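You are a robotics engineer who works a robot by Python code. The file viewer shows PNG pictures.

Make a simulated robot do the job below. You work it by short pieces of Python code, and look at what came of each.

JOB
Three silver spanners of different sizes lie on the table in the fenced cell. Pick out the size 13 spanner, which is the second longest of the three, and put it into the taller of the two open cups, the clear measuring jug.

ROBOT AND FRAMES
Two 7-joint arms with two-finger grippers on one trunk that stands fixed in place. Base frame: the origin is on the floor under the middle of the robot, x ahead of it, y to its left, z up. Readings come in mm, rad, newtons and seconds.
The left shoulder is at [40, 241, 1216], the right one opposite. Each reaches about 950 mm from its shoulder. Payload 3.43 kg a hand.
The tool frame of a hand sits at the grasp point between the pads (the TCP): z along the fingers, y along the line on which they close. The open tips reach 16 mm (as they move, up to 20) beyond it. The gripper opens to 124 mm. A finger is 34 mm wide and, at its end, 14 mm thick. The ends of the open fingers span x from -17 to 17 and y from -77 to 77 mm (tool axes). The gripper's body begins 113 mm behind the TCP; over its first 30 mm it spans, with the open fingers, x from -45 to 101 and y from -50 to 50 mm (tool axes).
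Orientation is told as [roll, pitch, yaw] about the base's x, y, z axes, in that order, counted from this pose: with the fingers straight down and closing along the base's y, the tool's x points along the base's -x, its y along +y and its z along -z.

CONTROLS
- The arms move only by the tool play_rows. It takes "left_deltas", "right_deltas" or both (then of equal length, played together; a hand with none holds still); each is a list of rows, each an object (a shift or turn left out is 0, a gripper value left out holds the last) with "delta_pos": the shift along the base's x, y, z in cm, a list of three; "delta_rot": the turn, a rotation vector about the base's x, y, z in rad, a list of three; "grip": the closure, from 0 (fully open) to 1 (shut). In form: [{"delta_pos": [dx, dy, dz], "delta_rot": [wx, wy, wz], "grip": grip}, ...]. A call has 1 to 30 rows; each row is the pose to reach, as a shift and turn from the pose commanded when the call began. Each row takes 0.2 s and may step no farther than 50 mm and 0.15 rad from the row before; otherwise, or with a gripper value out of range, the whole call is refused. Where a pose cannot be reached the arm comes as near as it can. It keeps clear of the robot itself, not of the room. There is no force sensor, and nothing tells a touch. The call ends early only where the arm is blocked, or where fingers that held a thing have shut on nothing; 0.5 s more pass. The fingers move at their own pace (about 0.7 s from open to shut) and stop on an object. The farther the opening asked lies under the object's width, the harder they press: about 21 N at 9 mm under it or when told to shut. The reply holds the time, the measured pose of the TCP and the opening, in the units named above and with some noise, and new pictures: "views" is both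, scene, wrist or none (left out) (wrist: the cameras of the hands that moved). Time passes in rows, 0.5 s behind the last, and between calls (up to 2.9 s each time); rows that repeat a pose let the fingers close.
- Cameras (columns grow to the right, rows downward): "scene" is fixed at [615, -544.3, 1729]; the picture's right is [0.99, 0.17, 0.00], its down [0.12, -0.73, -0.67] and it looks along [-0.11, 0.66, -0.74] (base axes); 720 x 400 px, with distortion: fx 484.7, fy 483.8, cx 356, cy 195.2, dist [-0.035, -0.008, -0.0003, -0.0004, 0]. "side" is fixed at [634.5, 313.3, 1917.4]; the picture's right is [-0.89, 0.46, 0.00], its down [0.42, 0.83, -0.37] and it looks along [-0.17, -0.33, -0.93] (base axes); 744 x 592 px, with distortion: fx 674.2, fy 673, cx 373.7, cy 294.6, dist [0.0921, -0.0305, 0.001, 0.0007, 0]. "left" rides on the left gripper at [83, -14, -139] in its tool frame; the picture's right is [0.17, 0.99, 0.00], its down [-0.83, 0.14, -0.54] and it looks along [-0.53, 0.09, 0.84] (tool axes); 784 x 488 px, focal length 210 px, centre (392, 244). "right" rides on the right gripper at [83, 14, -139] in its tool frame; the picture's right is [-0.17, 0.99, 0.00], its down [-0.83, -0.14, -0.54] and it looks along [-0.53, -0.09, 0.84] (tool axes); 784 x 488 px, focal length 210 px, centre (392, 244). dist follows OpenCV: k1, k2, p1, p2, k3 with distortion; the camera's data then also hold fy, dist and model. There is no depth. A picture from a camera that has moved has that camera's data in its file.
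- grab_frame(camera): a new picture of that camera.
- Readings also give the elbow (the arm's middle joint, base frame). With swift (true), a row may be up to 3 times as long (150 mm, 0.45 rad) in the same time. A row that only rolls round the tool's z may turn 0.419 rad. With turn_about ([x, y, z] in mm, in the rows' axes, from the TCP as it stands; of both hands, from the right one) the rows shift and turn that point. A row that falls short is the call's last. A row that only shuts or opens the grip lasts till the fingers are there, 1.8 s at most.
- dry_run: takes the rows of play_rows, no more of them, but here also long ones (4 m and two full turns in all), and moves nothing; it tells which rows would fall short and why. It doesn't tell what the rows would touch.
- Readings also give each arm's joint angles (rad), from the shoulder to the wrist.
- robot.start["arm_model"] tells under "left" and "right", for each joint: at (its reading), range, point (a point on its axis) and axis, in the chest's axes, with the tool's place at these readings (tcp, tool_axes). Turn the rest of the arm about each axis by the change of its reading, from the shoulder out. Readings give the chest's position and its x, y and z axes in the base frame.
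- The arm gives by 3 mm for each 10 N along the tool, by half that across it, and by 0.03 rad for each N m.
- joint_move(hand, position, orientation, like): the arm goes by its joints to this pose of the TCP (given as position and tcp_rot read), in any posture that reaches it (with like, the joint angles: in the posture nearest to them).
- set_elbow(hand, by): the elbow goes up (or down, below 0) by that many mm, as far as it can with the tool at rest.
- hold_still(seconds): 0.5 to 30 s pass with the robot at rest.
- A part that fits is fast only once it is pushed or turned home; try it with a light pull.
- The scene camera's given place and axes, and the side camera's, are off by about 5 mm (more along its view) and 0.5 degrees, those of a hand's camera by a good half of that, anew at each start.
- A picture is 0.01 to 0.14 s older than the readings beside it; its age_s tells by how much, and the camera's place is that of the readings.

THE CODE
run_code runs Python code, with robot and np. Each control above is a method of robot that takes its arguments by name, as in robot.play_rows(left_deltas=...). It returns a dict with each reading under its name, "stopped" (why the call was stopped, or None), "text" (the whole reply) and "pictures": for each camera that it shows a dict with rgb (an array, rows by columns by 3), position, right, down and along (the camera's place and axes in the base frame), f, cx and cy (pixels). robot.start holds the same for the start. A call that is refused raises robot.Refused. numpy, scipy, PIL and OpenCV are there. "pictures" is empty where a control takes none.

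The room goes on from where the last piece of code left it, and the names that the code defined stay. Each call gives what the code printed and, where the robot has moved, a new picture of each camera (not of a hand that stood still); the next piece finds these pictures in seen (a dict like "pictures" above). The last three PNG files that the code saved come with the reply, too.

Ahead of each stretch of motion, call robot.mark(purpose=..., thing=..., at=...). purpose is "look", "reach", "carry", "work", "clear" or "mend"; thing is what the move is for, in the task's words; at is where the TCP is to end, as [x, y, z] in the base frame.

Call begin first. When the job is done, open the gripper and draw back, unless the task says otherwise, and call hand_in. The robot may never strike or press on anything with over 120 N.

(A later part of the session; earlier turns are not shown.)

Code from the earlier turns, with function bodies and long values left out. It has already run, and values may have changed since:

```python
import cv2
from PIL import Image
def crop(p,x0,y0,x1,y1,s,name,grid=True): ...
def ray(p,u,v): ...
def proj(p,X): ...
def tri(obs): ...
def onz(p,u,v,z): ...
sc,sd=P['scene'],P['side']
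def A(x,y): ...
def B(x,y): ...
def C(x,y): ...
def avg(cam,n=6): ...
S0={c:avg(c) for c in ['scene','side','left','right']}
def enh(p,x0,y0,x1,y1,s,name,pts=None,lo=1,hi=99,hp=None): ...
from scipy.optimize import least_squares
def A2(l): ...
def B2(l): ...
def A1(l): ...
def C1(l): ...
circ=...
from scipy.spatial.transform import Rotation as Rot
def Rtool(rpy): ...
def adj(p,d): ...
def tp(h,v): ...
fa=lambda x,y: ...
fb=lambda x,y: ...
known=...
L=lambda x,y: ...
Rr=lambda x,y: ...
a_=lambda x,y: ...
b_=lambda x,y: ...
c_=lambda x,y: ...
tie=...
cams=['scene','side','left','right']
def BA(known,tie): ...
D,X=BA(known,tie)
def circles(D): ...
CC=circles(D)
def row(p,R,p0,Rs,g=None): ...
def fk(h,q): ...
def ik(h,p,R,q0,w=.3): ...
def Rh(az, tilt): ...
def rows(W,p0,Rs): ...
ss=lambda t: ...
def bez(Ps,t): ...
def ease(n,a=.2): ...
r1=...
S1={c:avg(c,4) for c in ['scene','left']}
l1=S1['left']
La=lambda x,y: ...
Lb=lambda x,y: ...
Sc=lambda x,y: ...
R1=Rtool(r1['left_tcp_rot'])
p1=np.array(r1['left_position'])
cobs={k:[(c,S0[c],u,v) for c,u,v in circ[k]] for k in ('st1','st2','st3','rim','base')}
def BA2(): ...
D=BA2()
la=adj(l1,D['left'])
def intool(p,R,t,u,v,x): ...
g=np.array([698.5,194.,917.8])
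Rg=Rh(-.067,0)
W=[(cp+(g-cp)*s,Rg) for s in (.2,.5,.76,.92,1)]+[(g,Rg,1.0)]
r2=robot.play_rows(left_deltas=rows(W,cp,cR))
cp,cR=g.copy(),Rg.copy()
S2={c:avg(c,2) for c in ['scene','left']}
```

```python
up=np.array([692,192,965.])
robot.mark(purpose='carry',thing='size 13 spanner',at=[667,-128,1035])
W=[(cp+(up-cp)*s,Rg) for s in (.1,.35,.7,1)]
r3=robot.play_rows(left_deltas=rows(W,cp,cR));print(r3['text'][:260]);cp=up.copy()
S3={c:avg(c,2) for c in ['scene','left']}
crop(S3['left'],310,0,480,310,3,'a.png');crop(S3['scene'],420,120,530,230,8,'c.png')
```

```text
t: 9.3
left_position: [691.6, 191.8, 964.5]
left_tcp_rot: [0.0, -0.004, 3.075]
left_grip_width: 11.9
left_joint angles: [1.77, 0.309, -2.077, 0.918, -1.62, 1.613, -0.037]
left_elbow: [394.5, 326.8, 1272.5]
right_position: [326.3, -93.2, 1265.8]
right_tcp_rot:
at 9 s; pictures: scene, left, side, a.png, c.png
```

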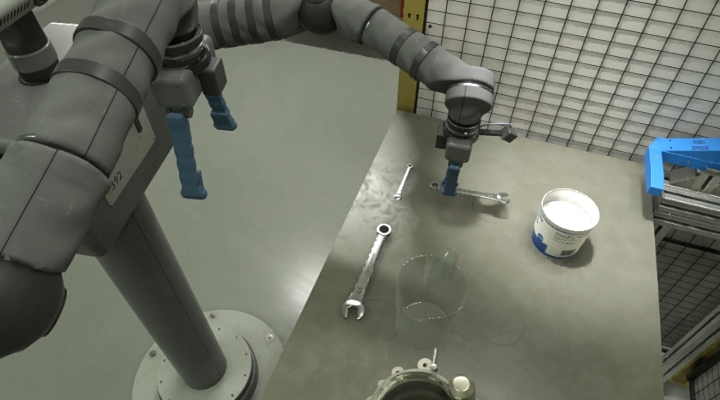

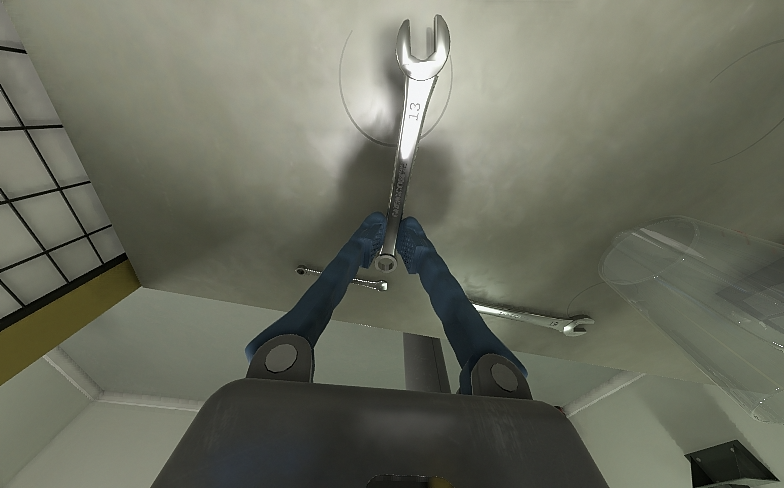

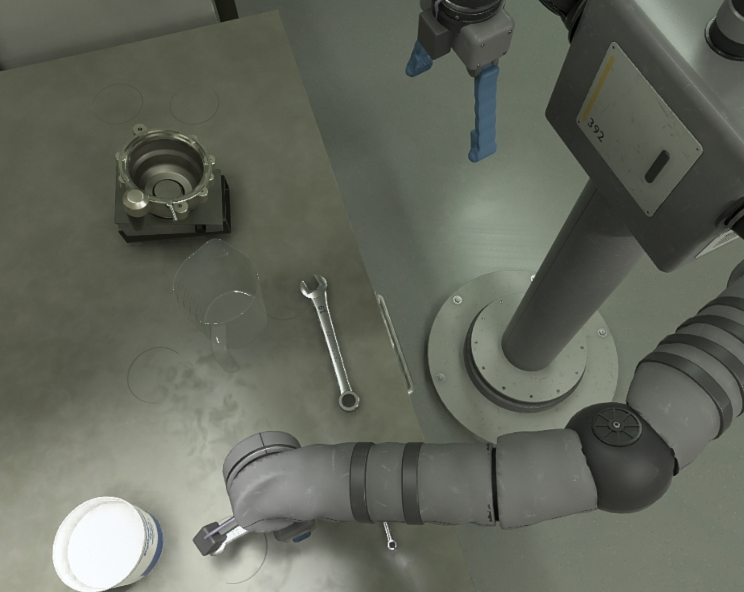

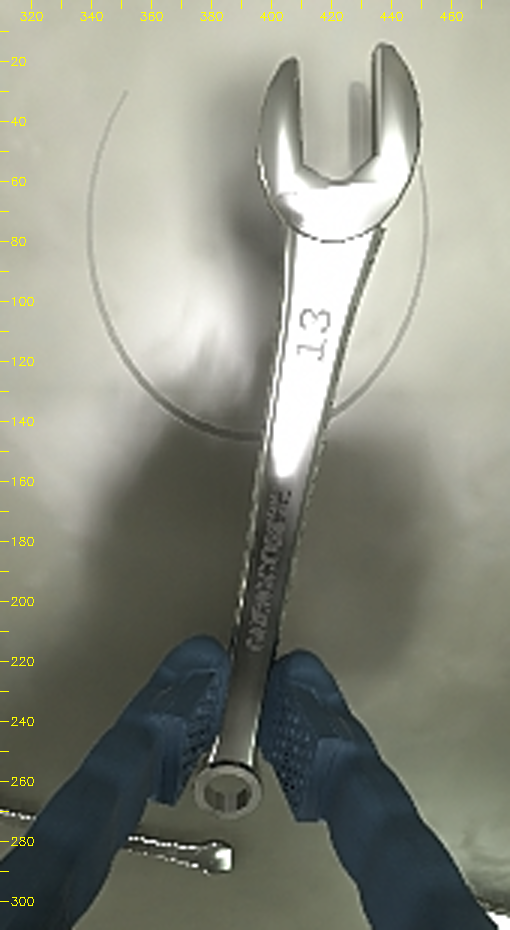

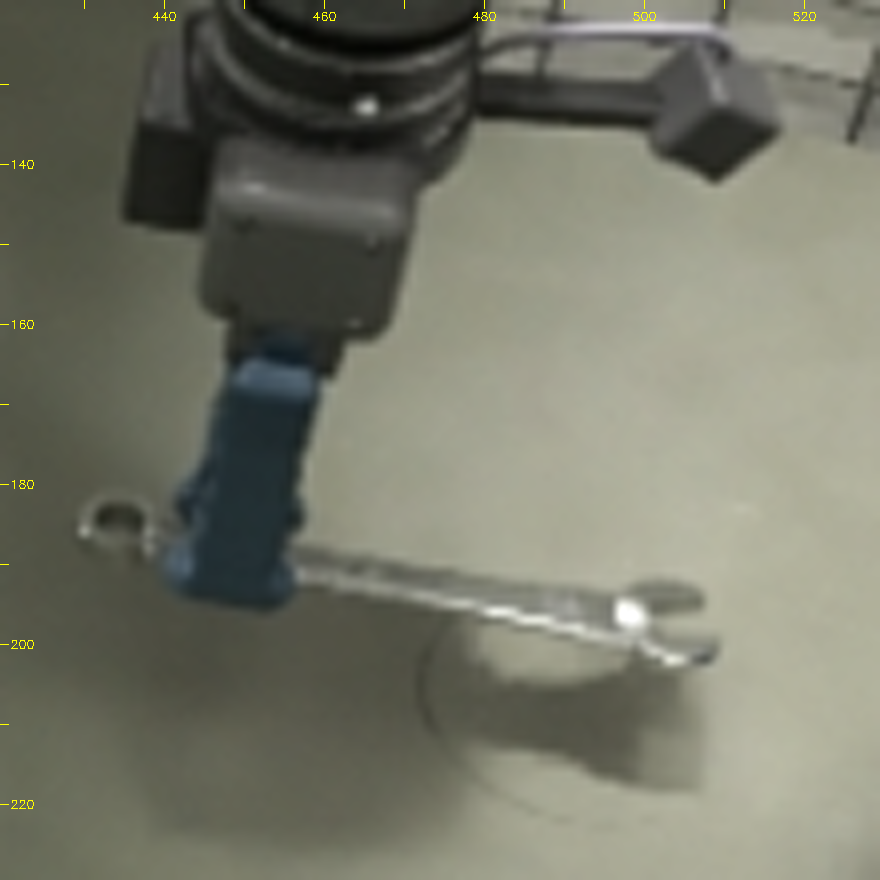

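```python
l3=adj(S3['left'],D['left']);R3=Rtool(r3['left_tcp_rot']);p3=np.array(r3['left_position'])
for u,v in [(352,235),(325,268),(300,295),(270,325),(247,346),(430,242),(455,277),(478,308),(500,338),(526,366)]: print(intool(l3,R3,p3,u,v,12).round(),end=' ')
print();print('tips',intool(l3,R3,p3,407,19,0)*0+R3.T@(onz(l3,407,19,p3[2]-12)-p3),R3.T@(onz(l3,437,14,p3[2]-12)-p3))
JC=np.array([663.7,-116.3,0]);az=1.95;tl=1.05;h=np.array([np.cos(az),np.sin(az),0]);Rj=Rh(az,tl)
above=JC-26*h+[0,0,1185]
def carry(s): return bez([cp,[660,180,1110],above+[-25,110,50],above],s),Rh(-.067+(az+.067)*(1-(1-s)**1.25),tl*s**1.4)
W=[carry(s) for s in ease(22,.18)]
q=np.array(r3['left_joint angles']);pp,pR=cp,cR
for a,b in W:
    q,e=ik('left',a,b,q,w=3);tip=a+b@np.array([128,0,14])
    print(a.round(),'tip',tip.round(),'r',round(np.linalg.norm((tip-JC)[:2])),q.round(2),round(np.linalg.norm(a-pp)),round(Rot.from_matrix(b@pR.T).magnitude(),3));pp,pR=a,b
fin=JC-16*h+[0,0,1030]
print(robot.dry_run(left_deltas=rows(W+[(fin,Rj)],cp,cR))['text'])
```

```text
[ 12. -25. -22.] [ 12. -34. -58.] [ 12. -39. -78.] [ 12. -45. -93.] [  12.  -48. -102.] [ 12.  29. -17.] [ 12.  37. -52.] [ 12.  43. -73.] [ 12.  47. -89.] [  12.   53. -100.] 
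tips [125.33925841 -10.00523466  11.49873629] [129.71278284   4.76704984  11.4812421 ]
[691. 192. 968.] tip [819. 185. 954.] r 339 [ 1.78  0.31 -2.08  0.93 -1.62  1.61 -0.02] 3 0.018
[689. 191. 977.] tip [817. 191. 962.] r 344 [ 1.79  0.31 -2.08  0.93 -1.62  1.63  0.03] 9 0.053
[686. 187. 992.] tip [813. 199. 975.] r 349 [ 1.81  0.3  -2.08  0.92 -1.61  1.68  0.09] 16 0.089
[ 682.  181. 1013.] tip [806. 208. 993.] r 354 [ 1.84  0.28 -2.08  0.89 -1.6   1.74  0.17] 22 0.124
[ 678.  171. 1036.] tip [ 797.  214. 1011.] r 356 [ 1.86  0.25 -2.09  0.84 -1.58  1.82  0.25] 25 0.14
[ 674.  158. 1057.] tip [ 785.  215. 1027.] r 353 [ 1.88  0.22 -2.09  0.78 -1.55  1.91  0.32] 26 0.139
[ 670.  142. 1078.] tip [ 772.  213. 1042.] r 346 [ 1.89  0.18 -2.08  0.71 -1.53  1.99  0.39] 26 0.138
[ 667.  125. 1098.] tip [ 757.  206. 1055.] r 336 [ 1.9   0.15 -2.08  0.64 -1.5   2.05  0.46] 27 0.137
[ 665.  105. 1116.] tip [ 742.  196. 1067.] r 322 [ 1.9   0.12 -2.06  0.58 -1.48  2.1   0.56] 27 0.136
[ 663.   84. 1133.] tip [ 727.  181. 1077.] r 304 [ 1.9   0.1  -2.03  0.55 -1.44  2.12  0.68] 27 0.135
[ 661.   62. 1148.] tip [ 712.  163. 1086.] r 283 [ 1.91  0.11 -1.98  0.56 -1.39  2.08  0.85] 27 0.134
[ 660.   39. 1162.] tip [ 698.  141. 1092.] r 260 [ 1.91  0.13 -1.91  0.61 -1.34  2.    1.05] 27 0.132
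[ 660.   16. 1173.] tip [ 684.  116. 1097.] r 234 [ 1.91  0.16 -1.84  0.69 -1.29  1.88  1.26] 26 0.13
[ 660.   -8. 1182.] tip [ 673.   89. 1099.] r 206 [ 1.91  0.2  -1.78  0.79 -1.24  1.74  1.49] 26 0.128
[ 661.  -32. 1189.] tip [ 663.   60. 1099.] r 176 [ 1.89  0.23 -1.72  0.89 -1.2   1.57  1.7 ] 25 0.125
[ 662.  -55. 1194.] tip [ 656.   30. 1098.] r 146 [ 1.88  0.26 -1.68  0.99 -1.18  1.4   1.91] 24 0.123
[ 664.  -78. 1196.] tip [ 651.   -2. 1094.] r 115 [ 1.85  0.29 -1.65  1.09 -1.17  1.22  2.1 ] 23 0.119
[ 666. -100. 1195.] tip [ 649.  -33. 1087.] r 85 [ 1.83  0.3  -1.63  1.18 -1.19  1.04  2.29] 22 0.115
[ 669. -119. 1192.] tip [ 650.  -60. 1080.] r 58 [ 1.81  0.31 -1.63  1.25 -1.21  0.88  2.45] 19 0.096
[ 671. -131. 1189.] tip [ 652.  -78. 1073.] r 40 [ 1.8   0.31 -1.64  1.29 -1.24  0.76  2.56] 13 0.065
[ 673. -138. 1186.] tip [ 653.  -89. 1069.] r 29 [ 1.79  0.31 -1.65  1.31 -1.25  0.7   2.62] 8 0.036
[ 673. -140. 1185.] tip [ 654.  -93. 1067.] r 26 [ 1.78  0.31 -1.65  1.32 -1.26  0.68  2.63] 3 0.011
every row is in reach
at 9 s; pictures: scene, side
```

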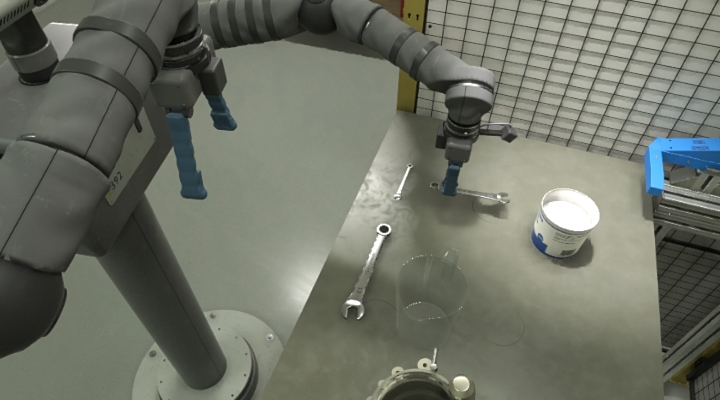

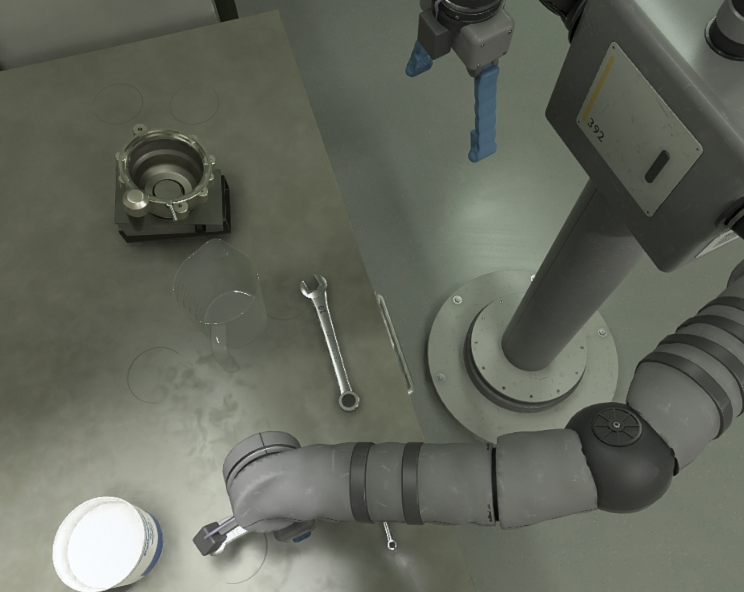

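```python
az=1.9;h=np.array([np.cos(az),np.sin(az),0]);Rj=Rh(az,tl);above=JC-26*h+[0,0,1185];fin=JC-16*h+[0,0,1032]
W=[carry(s) for s in ease(22,.18)]
t=robot.dry_run(left_deltas=rows(W+[(fin,Rj)],cp,cR))['text'];print(t)
if t.startswith('every'):
    robot.mark(purpose='carry',thing='size 13 spanner into the clear measuring jug',at=fin.tolist())
    r4=robot.play_rows(left_deltas=rows(W,cp,cR));print(r4['stopped'],r4['text'][:260]);cp,cR=above.copy(),Rj.copy()
    S4={c:avg(c,3) for c in ['scene','left','side']}
    th=np.linspace(0,2*np.pi,36,endpoint=False);ring=lambda r,z:np.c_[JC[0]+r*np.cos(th),JC[1]+r*np.sin(th),0*th+z]
    jp=np.vstack([ring(58.7,1044.6),ring(48,902.7)])
    enh(adj(S4['left'],D['left']),280,0,560,300,3,'a.png',jp);enh(adj(S4['scene'],D['scene']),360,130,520,360,4,'b.png',jp);enh(adj(S4['side'],D['side']),130,190,330,400,4,'c.png',jp)
```

```text
every row is in reach
stopped in row 9 (left hand): the held thing left the tool; the commanded pose is now the measured one t: 11.6
left_position: [664.1, 109.0, 1111.4]
left_tcp_rot: [-0.001, -0.267, -2.339]
left_grip_width: 0.0
left_joint angles: [1.897, 0.115, -2.07, 0.576, -1.492, 2.112, 0.489]
left_elbow: [392.4, 253.3, 1317.5]
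right_position: [326.3, -93.2, 1265.8]
right_tcp_
at 12 s; pictures: scene, left, side, a.png, b.png, c.png
```

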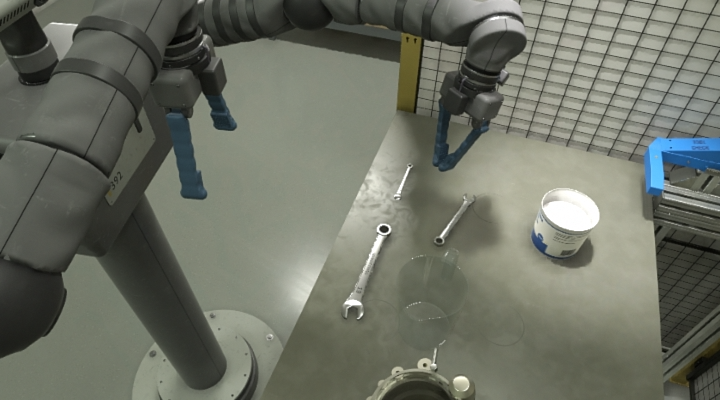

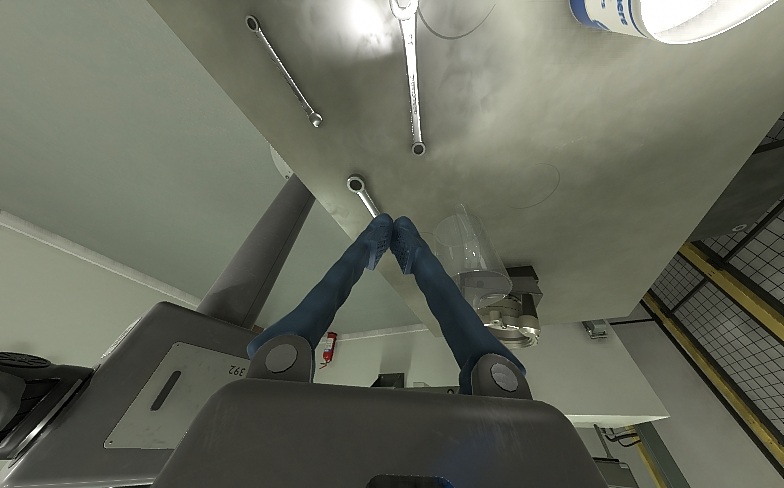

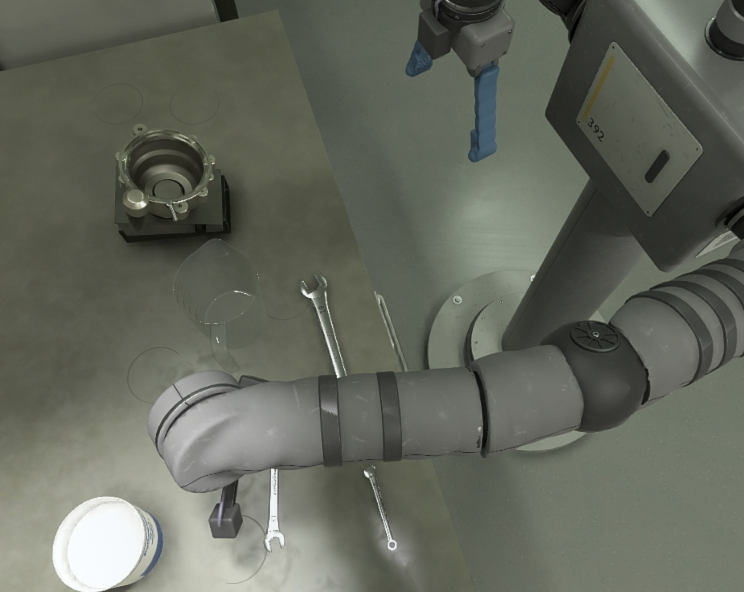

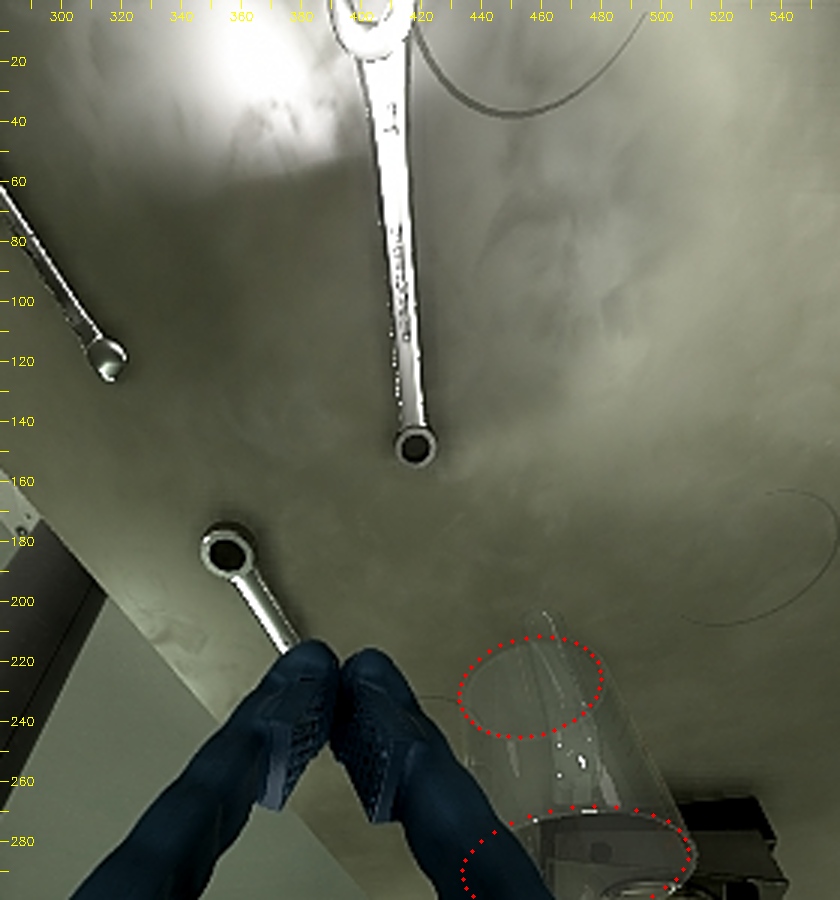

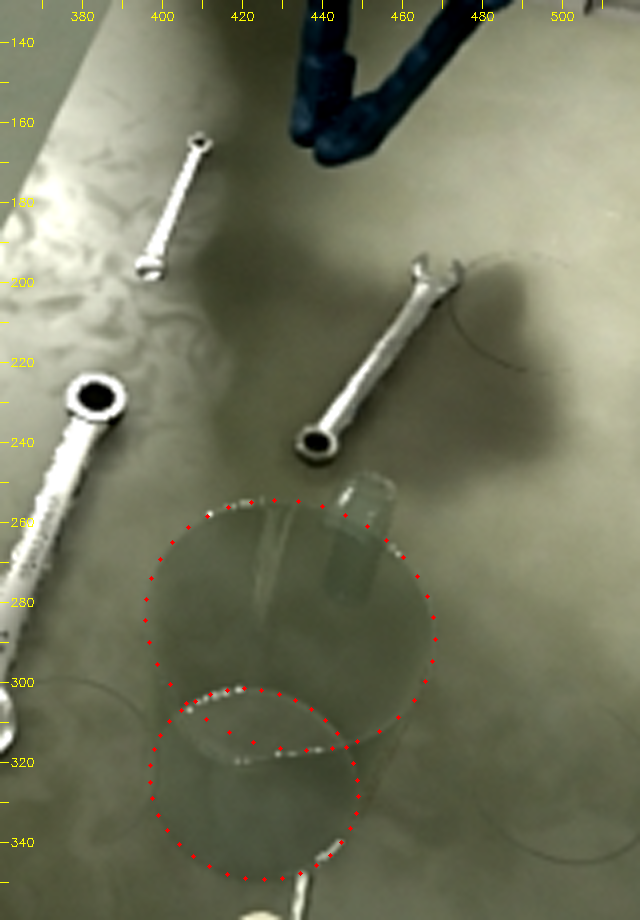

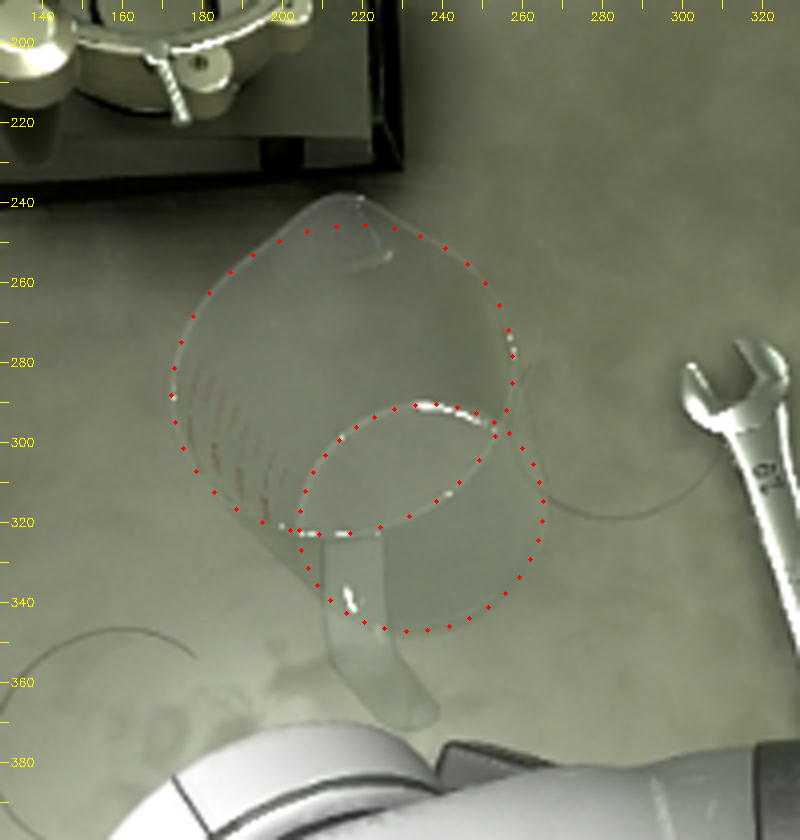

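```python
cp=np.array(r4['left_position']);cR=Rtool(r4['left_tcp_rot'])
g2=S2['left']['fl'].mean(2);g3=S3['left']['fl'].mean(2)
for nm,(x0,y0,x1,y1) in {'13':(407,100,422,122),'txt':(393,185,405,215),'arc':(408,68,435,86)}.items():
    w=np.array([[1,0,x0],[0,1,y0]],np.float32)
    try:
        c,w=cv2.findTransformECC(g2[y0:y1,x0:x1].astype(np.float32),g3.astype(np.float32),w,cv2.MOTION_TRANSLATION,(3,100,1e-5),None,1);print(nm,c,w[:,2]-[x0,y0])
    except Exception as e: print(nm,'fail')
Image.fromarray(np.hstack([enh(s['left'],355,200,430,280,7,'t.png',hi=85) for s in (S2,S3,S4)])).save('a.png')
crop(S4['left'],370,0,450,170,6,'b.png');crop(S4['scene'],420,180,490,255,12,'c.png')
```

```text
13 0.9949687908636393 [ 0.0229187  -0.00156403]
txt 0.8736423207593753 [-0.08636475  0.0350647 ]
arc 0.9931989285241558 [0.05535889 0.05844879]
at 12 s; pictures: a.png, b.png, c.png
```

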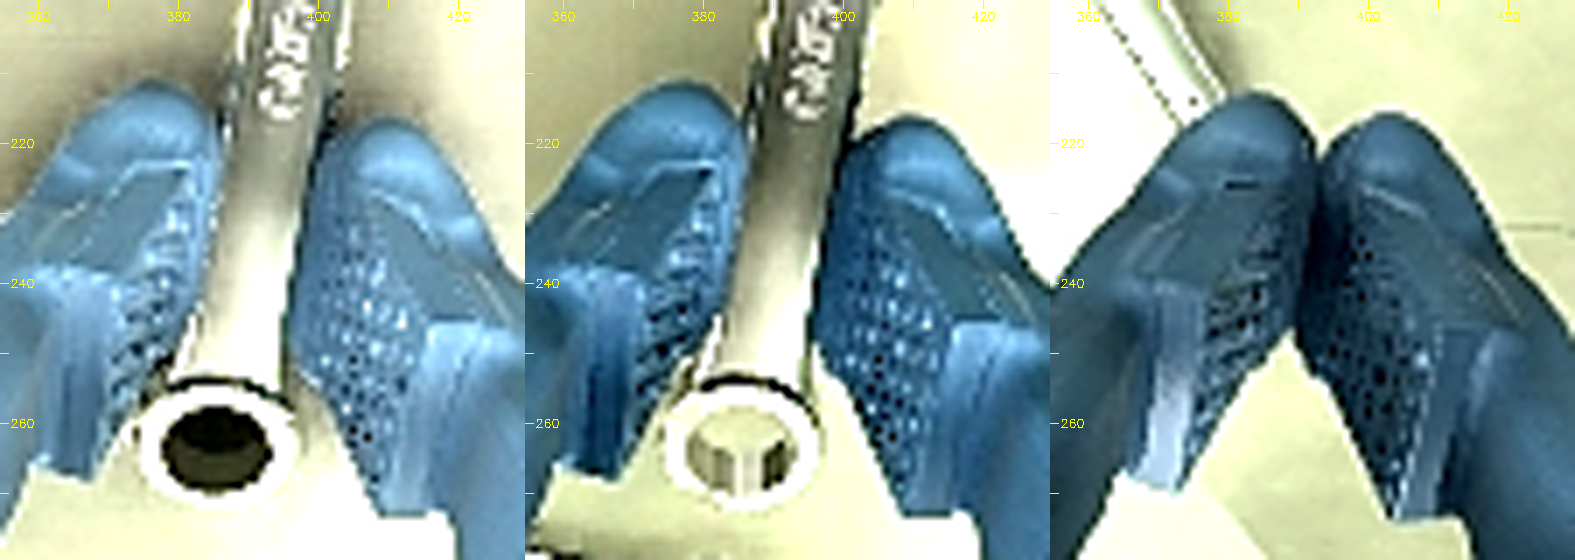

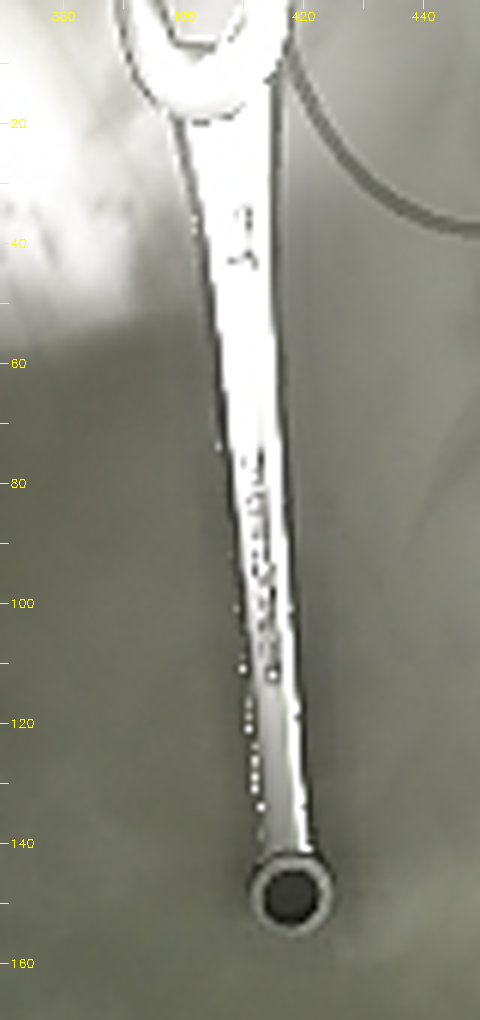

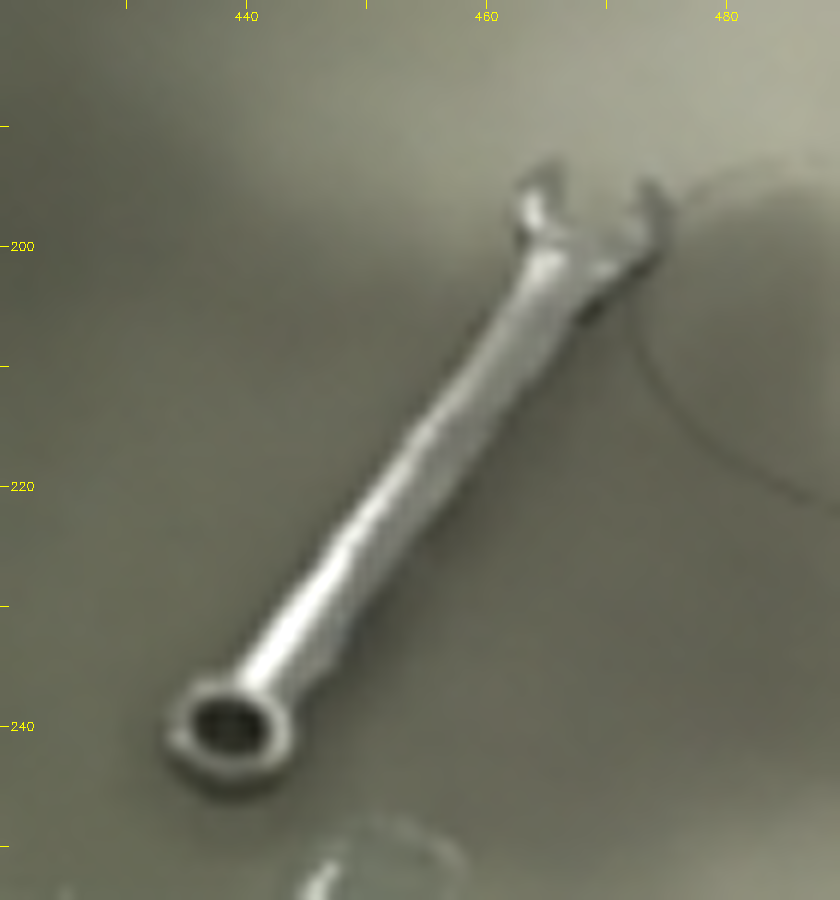

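```python
l4=S4['left'];L4=lambda x,y:('left',l4,370+x/6-.5,y/6-.5)
cobs['st3']+=[('left',S2['left'],310+x/3-.5,y/3-.5) for x,y in [(97,58),(62,140),(53,220),(70,335),(130,440),(200,484),(340,480),(410,425),(465,330),(486,220)]]
cobs['st3']+=[('left',S3['left'],310+x/3-.5,y/3-.5) for x,y in [(127,92),(97,160),(90,220),(110,330),(170,410),(240,437),(370,390),(412,315),(426,230)]]
cobs['st3']+=[('left',l4,280+x/3-.5,y/3-.5) for x,y in [(420,45),(460,100),(510,115),(570,100),(620,55)]]
tie['ring13b']=[L4(292,894),('scene',sc,420+228/12-.5,180+727/12-.5)];X['ring13b']=tri([o[1:] for o in tie['ring13b']])[0]
tie['ring19'].append(('left',l4,280+228/3-.5,553/3-.5))
D=BA2()
la=adj(l4,D['left'])
E=np.array([onz(la,*L4(*a)[2:],906) for a in [(263,830),(307,830),(246,690),(297,690),(228,500),(286,500),(208,300),(278,300),(172,120),(281,120)]])
M=(E[::2]+E[1::2])/2;print(M.round(1),np.linalg.norm(E[::2]-E[1::2],axis=1).round(1))
rc=onz(la,*L4(292,894)[2:],909);print(rc,[np.arctan2(*(m-rc)[1::-1]).round(3) for m in M])
sa=adj(sc,D['scene']);f=lambda x,y,z:onz(sa,420+x/12-.5,180+y/12-.5,z);a_,b_=f(228,727,909),f(560,290,905);print(a_,b_,np.arctan2(*(b_-a_)[1::-1]))
```

```text
ring19 [564.1  86.6 912.5] [0.7 0.7 1.7]
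jaw19 [ 531.7 -101.1  908.6] [0.8 0.8 1.5]
ring13 [666.1 195.9 909.3] [0.8 0.6 1.8]
jaw13 [809.2 187.1 905.6] [0.7 0.7 2.3]
ring8 [599.7 293.8 906.3] [0.8 0.7 1.8]
spout [ 642.6 -182.8 1044.7] [1.6 1.6 2.6]
ring13b [682.   78.3 909.2] [0.8 0.9 2. ]
st1 [805.7 -88.4 900.4  43.8] [0.9 0.8 1.4 0.3]
st2 [ 577.6 -120.   900.4   43.2] [0.8 0.8 1.4 0.5]
st3 [794.6 196.9 900.4  44. ] [0.6 0.6 1.4 0.2]
rim [ 664.2 -116.4 1044.6   58.7] [0.6 0.7 1.2 0.3]
base [ 664.7 -116.6  902.5   48. ] [0.7 0.7 1.5 0.3]
[-0.7  0.5 -0.2 -1.2 -0.1  0.1 -0.2  1.   0.4  0.8 -0.2  0.3  0.2  0.2
 -1.6  0.1  1.6 -0.1  0.9  0.6 -0.  -0.8  1.1  0.3  0.2 -0.  -0.5 -0.3
  0.3 -0.2  0.1  0.3  0.4  0.   0.8 -0.8 -1.   1.6  0.1 -0.2 -0.1 -1.8
  0.2  0.1 -0.5  0.1 -0.5 -0.7  0.1  0.2 -0.8 -0.   1.5  0.4  1.9 -2.6
  1.5  0.9  0.9  0.4  0.2 -0.8  0.   0.6  0.4  0.4  0.1  0.7  0.3  0.1
 -0.2 -0.7  0.1 -0.3 -0.1 -1.1  0.  -0.3  0.1  0.4  0.2  0.2  0.6  0.7
  0.4  0.2 -1.9 -0.8 -2.1  0.8 -0.  -0.6 -0.5 -0.3 -0.5  0.1  0.6  0.2
 -0.2  1.5  0.2 -0.5  0.3  0.5 -0.9 -0.1  0.5  0.  -0.5 -1. ]
[[688.   91.3 906. ]
 [700.4 119.2 906. ]
 [715.3 150.8 906. ]
 [728.5 178.5 906. ]
 [738.  200.  906. ]] [10.6 11.5 11.9 13.1 19. ]
[682.40984799  78.07485746 909.        ] [np.float64(1.168), np.float64(1.158), np.float64(1.147), np.float64(1.14), np.float64(1.143)]
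[681.26361635  78.5944135  909.        ] [737.46194478 193.90809101 905.        ] 1.1173183792060641
at 12 s; pictures: none, as the robot has not moved
```

```python
off=intool(la,cR,cp,392.6,228,5);print(off)
az0=1.135;Rg=Rh(az0,0);g=np.array([703.4,125.6,916.2])-Rg[:,1]*off[1];print(g)
from scipy.spatial.transform import Slerp
sl=Slerp([0,1],Rot.from_matrix([cR,Rg]))
S=[.03,.1,.2,.32,.45,.58,.7,.8,.88,.94,.98,1]
W=[(bez([cp,g+[0,0,140],g+[0,0,60],g],s),sl(min(1,s/.7)).as_matrix(),.77) for s in S]
rw=rows(W,cp,cR);t=robot.dry_run(left_deltas=rw)['text'];print(t)
if t.startswith('every'):
    robot.mark(purpose='mend',thing='size 13 spanner',at=g.tolist())
    r5=robot.play_rows(left_deltas=rw);print(r5['stopped'],r5['text'][:260]);cp,cR=g.copy(),Rg.copy()
    S5={c:avg(c,3) for c in ['scene','left']}
    crop(S5['left'],310,20,480,310,3,'a.png');crop(S5['scene'],410,160,500,255,9,'c.png')
```

```text
[5.         1.68395692 7.69128164]
[701.8734355  126.31085283 916.2       ]
every row is in reach
None t: 14.3
left_position: [701.7, 127.5, 919.1]
left_tcp_rot: [-0.004, -0.003, -2.007]
left_grip_width: 28.6
left_joint angles: [1.658, 0.138, -2.065, 0.733, -1.609, 1.581, 1.187]
left_elbow: [405.7, 262.7, 1232.6]
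right_position: [325.8, -93.2, 1265.9]
right_tcp
at 14 s; pictures: scene, left, side, a.png, c.png
```

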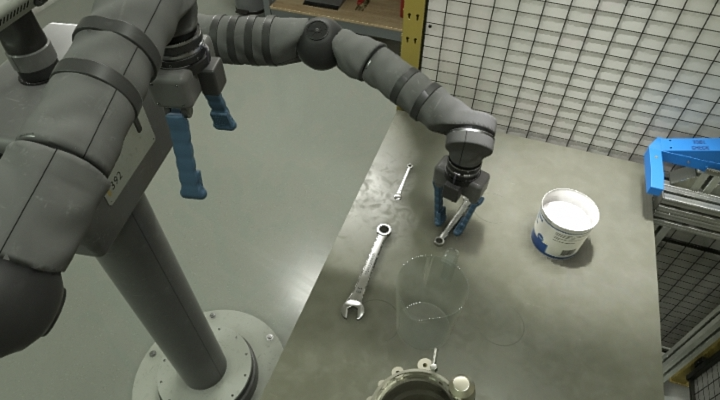

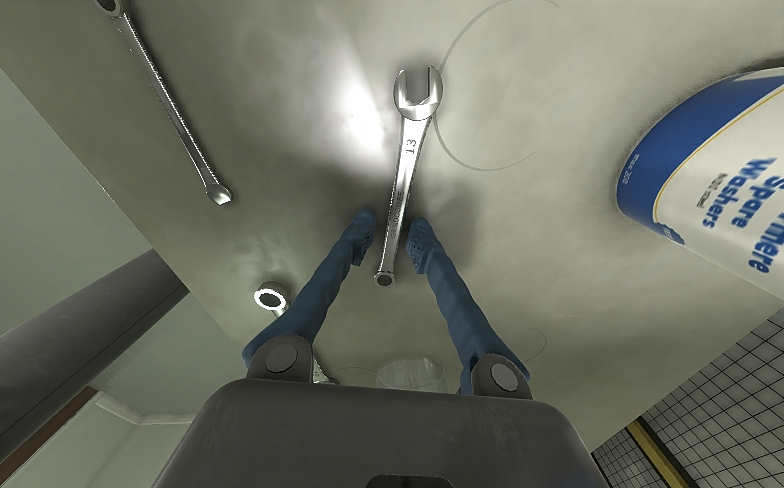

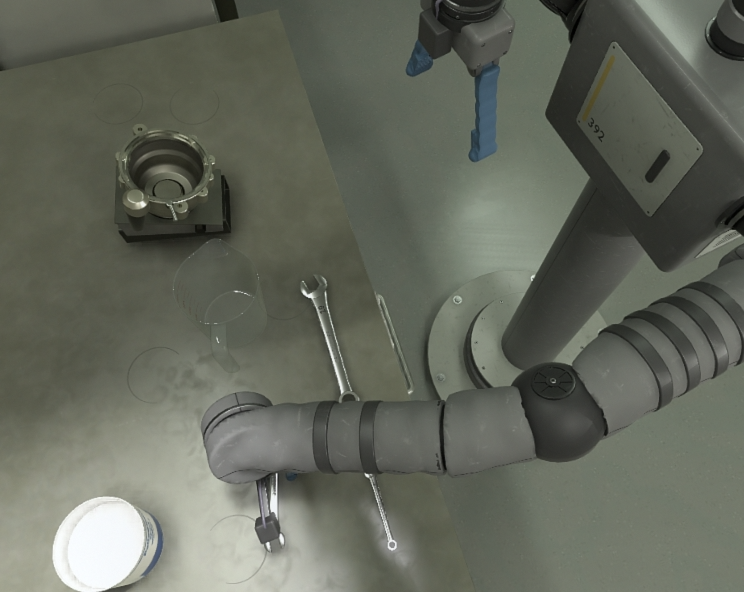

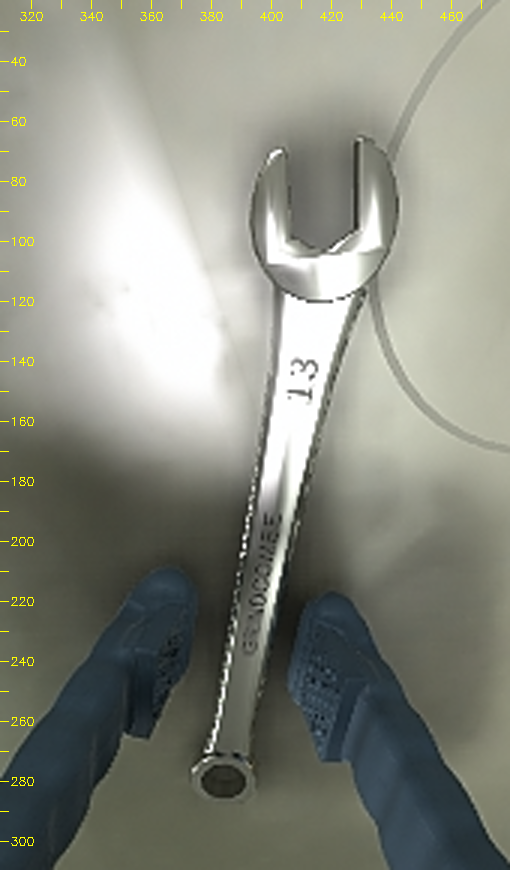

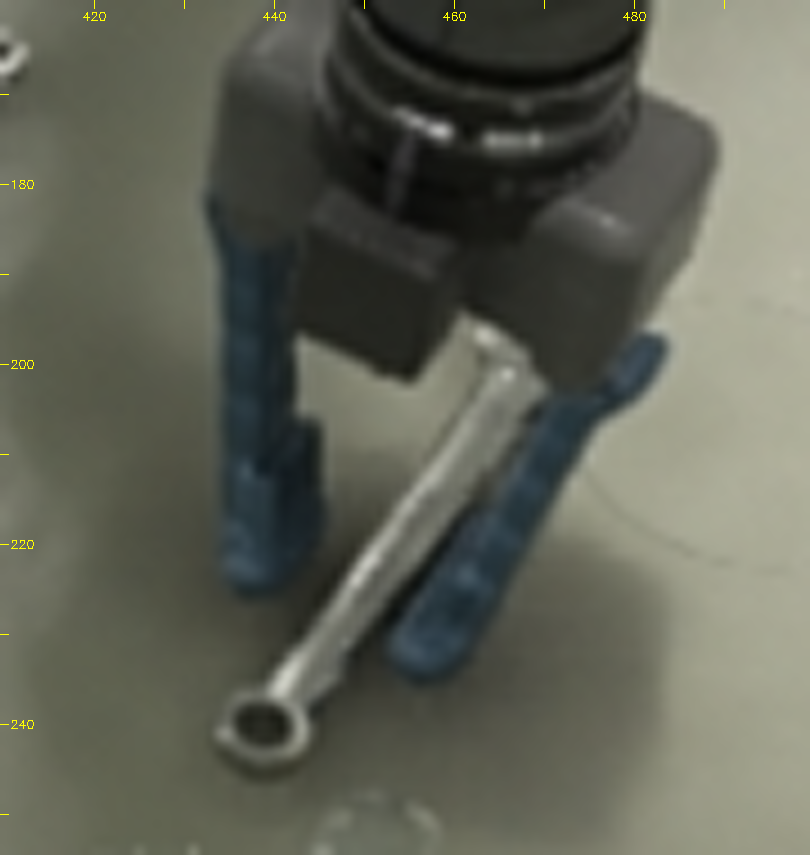

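```python
r6=robot.play_rows(left_deltas=[{'grip':1.0}]);print(r6['stopped'],r6['text'][:200])
S6={c:avg(c,3) for c in ['scene','left']}
crop(S6['left'],310,20,480,310,3,'a.png');crop(S6['scene'],410,160,500,255,9,'c.png')
```

```text
None t: 15.2
left_position: [702.0, 126.9, 918.3]
left_tcp_rot: [-0.002, -0.003, -2.009]
left_grip_width: 12.3
left_joint angles: [1.656, 0.14, -2.063, 0.737, -1.611, 1.576, 1.19]
left_elbow: [407.2, 264.0
at 15 s; pictures: scene, left, side, a.png, c.png
```

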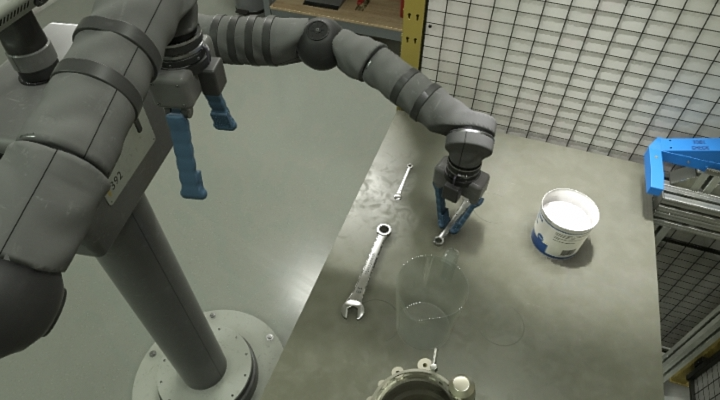

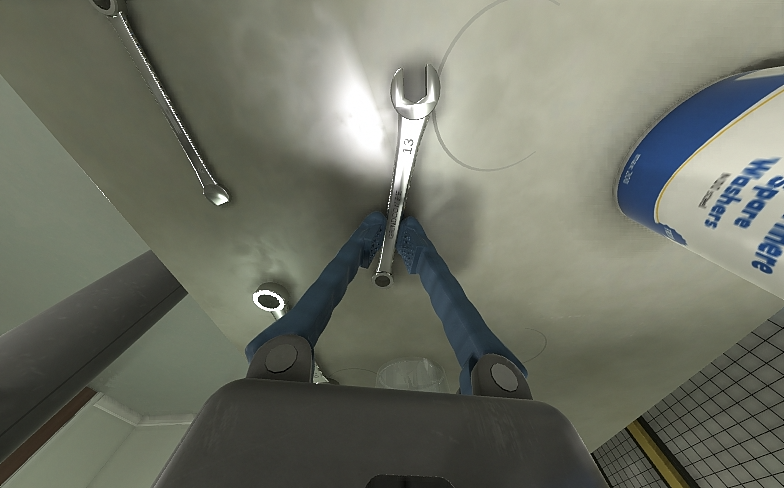

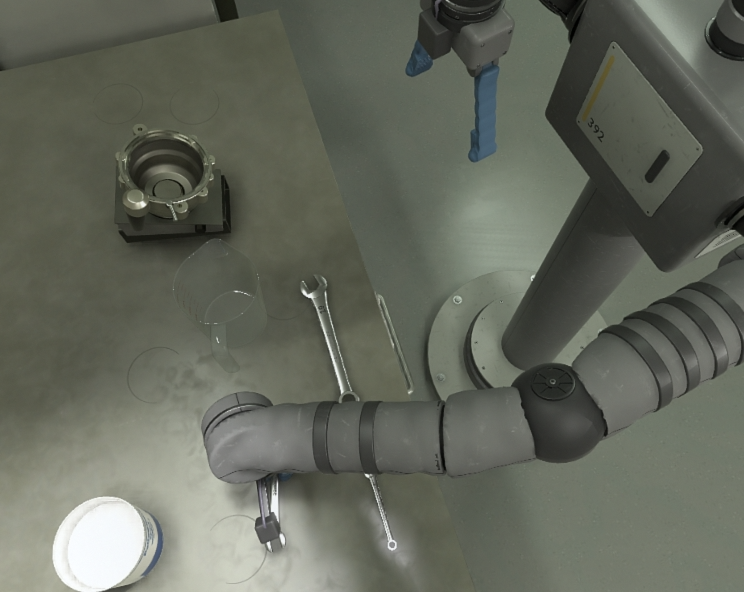

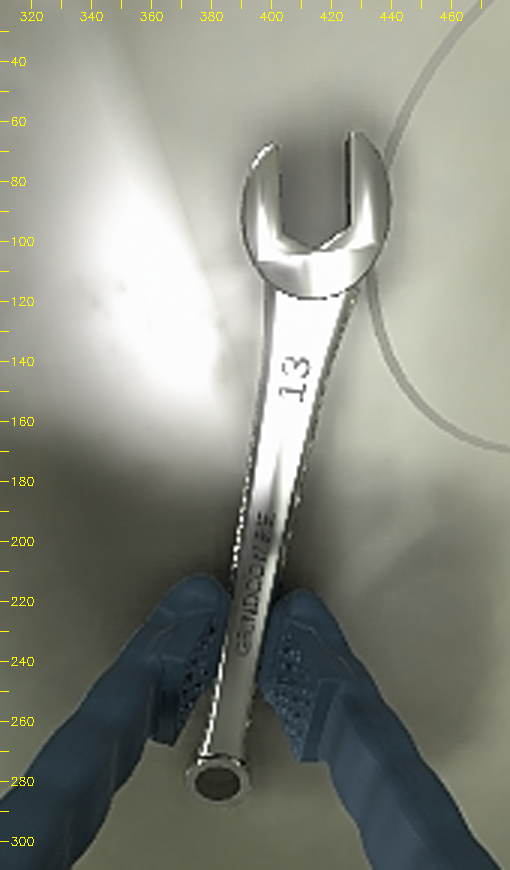

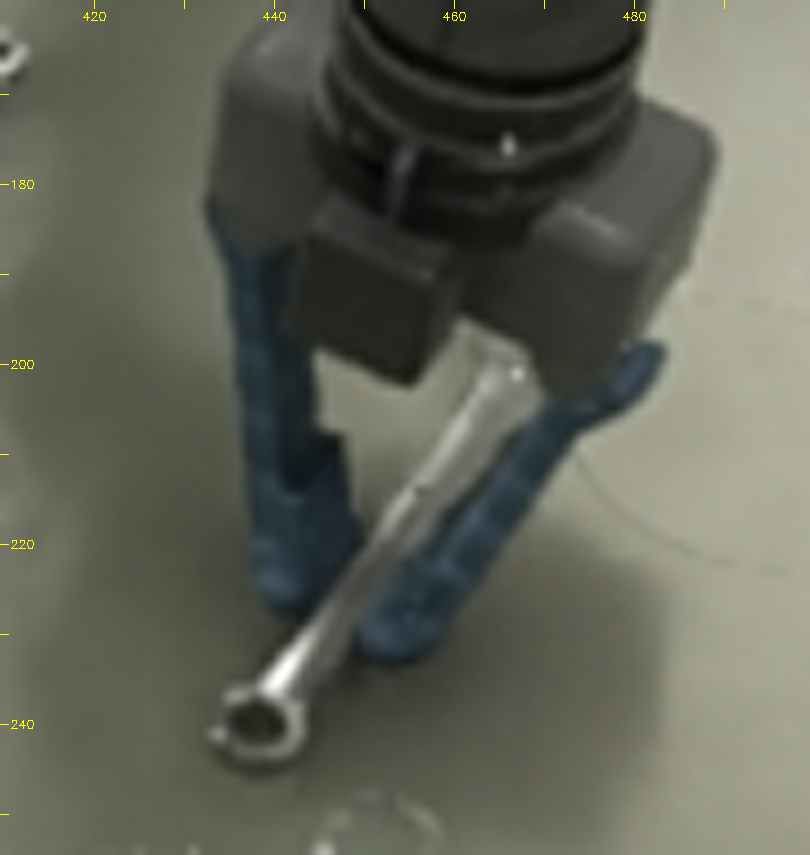

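```python
l6=adj(S6['left'],D['left']);R6=Rtool(r6['left_tcp_rot']);p6=np.array(r6['left_position'])
sp=np.array([R6.T@(onz(l6,310+x/3-.5,20+y/3-.5,z)-p6) for x,y,z in [(275,142,906),(357,131,906),(241,215,906),(391,205,906),(266,290,906),(357,295,906),(245,480,906),(298,480,906),(217,802,909)]]);print(sp.round(1))
JC=np.array([664.3,-116.4,0])
spn=np.array([[x,y*np.interp(x,[-62,-52,-40,50,80,95,110],[4,10,6,7,11,15,9]),z] for x in np.linspace(-62,110,60) for y in(-1,1) for z in (11.5,17.5)])
zs=np.linspace(-110,17,64)
def fing(ex): return np.array([[sx*(17 if z>-18 else 12.5),sy*(np.interp(z,[-110,-90,-55,-20,10],[53,46,36,27,20])+ex*(z+105)/115-k),z] for z in zs for sx in(-1,1) for sy in(-1,1) for k in(0,6,12)])
def clr(Pw):
    r=np.linalg.norm(Pw[:,:2]-JC[:2],axis=1);a=np.array([47,902.]);b=np.array([58,1044.6]);Q=np.c_[r,Pw[:,2]]
    u=np.clip((Q-a)@(b-a)/((b-a)@(b-a)),0,1);return (np.linalg.norm(Q-a-u[:,None]*(b-a),axis=1)-1).min()
az=1.9;h=np.array([np.cos(az),np.sin(az),0]);F=fing(6)
for t in (.9,.95,1,1.05,1.1):
    R=Rh(az,t);best=None
    for a in range(-35,5):
        for Z in range(1010,1070):
            p=JC+a*h+[0,0,Z];s=spn@R.T+p
            if clr(F@R.T+p)>5 and clr(s)>4 and np.linalg.norm((s[-1]-JC)[:2])<47:
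                if best is None or s[:,2].min()<best[0]: best=(s[:,2].min().round(1),a,Z)
                break
    print(t,best)
```

```text
[[107.2 -10.5  12. ]
 [111.4   4.3  12. ]
 [ 95.1 -15.   12. ]
 [101.7  13.8  12. ]
 [ 83.5  -7.8  12.1]
 [ 85.8  11.2  12. ]
 [ 43.9  -5.4  12.2]
 [ 46.1   7.2  12.1]
 [-59.8   3.1   9.5]]
0.9 (np.float64(932.0), -16, 1029)
0.95 (np.float64(927.3), -17, 1027)
1 (np.float64(926.0), -20, 1028)
1.05 (np.float64(926.9), -20, 1031)
1.1 (np.float64(928.0), -21, 1034)
at 15 s; pictures: none, as the robot has not moved
```

```python
tl=1.0;Rj=Rh(az,tl);above=JC-26*h+[0,0,1168];fin=JC-19*h+[0,0,1028]
def carry(s):
    u=max(0,(s-.05)/.95)
    return bez([cp,cp+[0,0,90],[630,120,1130],above+[-25,90,45],above],s),Rh(az0+(az-az0)*ss(u/.65),tl*ss(u/.85))
W=[carry(s) for s in ease(26,.22)]
q=np.array(r6['left_joint angles']);pp,pR=cp,cR;mc=1e9
for a,b in W:
    q,e=ik('left',a,b,q,w=3);tip=a+b@np.array([111,0,14]);mc=min(mc,clr(spn@b.T+a))
    print(a.round(),'tip',tip.round(),'r',round(np.linalg.norm((tip-JC)[:2])),q.round(2),round(np.linalg.norm(a-pp)),round(Rot.from_matrix(b@pR.T).magnitude(),3));pp,pR=a,b
t=robot.dry_run(left_deltas=rows(W+[(fin,Rj)],cp,cR))['text'];print(t,mc)
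if t.startswith('every') and mc>20:
    robot.mark(purpose='carry',thing='size 13 spanner into the clear measuring jug',at=fin.tolist())
    r7=robot.play_rows(left_deltas=rows(W,cp,cR));print(r7['stopped'],r7['text'][:260]);cp,cR=above.copy(),Rj.copy()
    S7={c:avg(c,2) for c in ['scene','left','side']}
    jp=np.vstack([ring(58.7,1044.6),ring(48,902.7)])
    enh(adj(S7['left'],D['left']),280,0,560,300,3,'a.png',jp);enh(adj(S7['scene'],D['scene']),360,130,520,360,4,'b.png',jp);enh(adj(S7['side'],D['side']),130,190,330,400,4,'c.png',jp)
```

```text
[702. 126. 918.] tip [749. 227. 904.] r 354 [ 1.66  0.14 -2.06  0.75 -1.61  1.57  1.2 ] 2 0.0
[702. 126. 923.] tip [749. 227. 909.] r 354 [ 1.67  0.14 -2.06  0.75 -1.61  1.58  1.2 ] 5 0.0
[701. 126. 931.] tip [748. 227. 917.] r 353 [ 1.68  0.15 -2.06  0.76 -1.61  1.59  1.2 ] 8 0.0
[700. 126. 942.] tip [747. 227. 928.] r 353 [ 1.7   0.15 -2.06  0.78 -1.61  1.6   1.2 ] 12 0.003
[698. 125. 957.] tip [742. 226. 941.] r 352 [ 1.73  0.17 -2.06  0.79 -1.6   1.63  1.21] 15 0.021
[694. 123. 976.] tip [734. 226. 957.] r 349 [ 1.75  0.18 -2.04  0.81 -1.58  1.65  1.23] 19 0.051
[689. 120. 996.] tip [723. 224. 971.] r 345 [ 1.78  0.21 -2.02  0.84 -1.56  1.67  1.28] 21 0.078
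[ 684.  115. 1016.] tip [709. 219. 984.] r 339 [ 1.8   0.25 -1.99  0.87 -1.53  1.68  1.35] 21 0.098
[ 678.  109. 1036.] tip [694. 212. 996.] r 330 [ 1.82  0.29 -1.94  0.92 -1.49  1.67  1.45] 22 0.113
[ 673.  100. 1055.] tip [ 679.  201. 1007.] r 318 [ 1.83  0.35 -1.89  0.99 -1.45  1.63  1.58] 22 0.122
[ 668.   90. 1074.] tip [ 665.  186. 1017.] r 303 [ 1.83  0.41 -1.83  1.07 -1.42  1.56  1.72] 22 0.127
[ 663.   77. 1092.] tip [ 653.  168. 1027.] r 284 [ 1.83  0.46 -1.78  1.16 -1.39  1.47  1.88] 22 0.126
[ 660.   63. 1109.] tip [ 643.  146. 1036.] r 263 [ 1.82  0.51 -1.73  1.25 -1.36  1.36  2.03] 23 0.12
[ 657.   47. 1125.] tip [ 637.  122. 1044.] r 240 [ 1.81  0.55 -1.68  1.33 -1.35  1.25  2.17] 23 0.11
[ 655.   29. 1139.] tip [ 633.   96. 1052.] r 215 [ 1.79  0.57 -1.64  1.4  -1.35  1.14  2.29] 23 0.096
[ 654.    9. 1151.] tip [ 633.   70. 1060.] r 189 [ 1.77  0.57 -1.61  1.44 -1.34  1.05  2.38] 23 0.079
[ 654.  -11. 1162.] tip [ 635.   44. 1066.] r 163 [ 1.75  0.56 -1.58  1.45 -1.33  0.98  2.42] 23 0.065
[ 655.  -33. 1170.] tip [ 637.   17. 1072.] r 137 [ 1.73  0.53 -1.55  1.45 -1.33  0.93  2.45] 23 0.051
[ 657.  -55. 1176.] tip [ 640.   -8. 1076.] r 111 [ 1.72  0.5  -1.54  1.43 -1.33  0.89  2.48] 23 0.035
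[ 659.  -77. 1179.] tip [ 644.  -32. 1078.] r 87 [ 1.72  0.45 -1.54  1.4  -1.33  0.86  2.5 ] 23 0.016
[ 663.  -98. 1179.] tip [ 647.  -52. 1078.] r 66 [ 1.72  0.4  -1.54  1.36 -1.34  0.85  2.52] 21 0.001
[ 666. -114. 1177.] tip [ 651.  -69. 1076.] r 50 [ 1.72  0.35 -1.54  1.33 -1.34  0.84  2.53] 17 0.0
[ 669. -126. 1174.] tip [ 653.  -81. 1073.] r 37 [ 1.72  0.32 -1.55  1.3  -1.34  0.84  2.53] 13 0.0
[ 671. -135. 1171.] tip [ 655.  -89. 1070.] r 29 [ 1.71  0.3  -1.55  1.28 -1.35  0.83  2.53] 9 0.0
[ 672. -139. 1169.] tip [ 657.  -94. 1068.] r 24 [ 1.71  0.28 -1.55  1.26 -1.35  0.83  2.53] 5 0.0
[ 673. -141. 1168.] tip [ 657.  -95. 1067.] r 22 [ 1.71  0.28 -1.55  1.26 -1.35  0.83  2.53] 2 0.0
every row is in reach 31.00389921328589
None t: 20.8
left_position: [673.6, -140.1, 1168.8]
left_tcp_rot: [-0.006, -0.999, -1.242]
left_grip_width: 12.3
left_joint angles: [1.707, 0.276, -1.548, 1.246, -1.335, 0.836, 2.512]
left_elbow: [396.6, 309.3, 1266.7]
right_position: [326.3, -93.1, 1265.8]
right_t
at 21 s; pictures: scene, left, side, a.png, b.png, c.png
```

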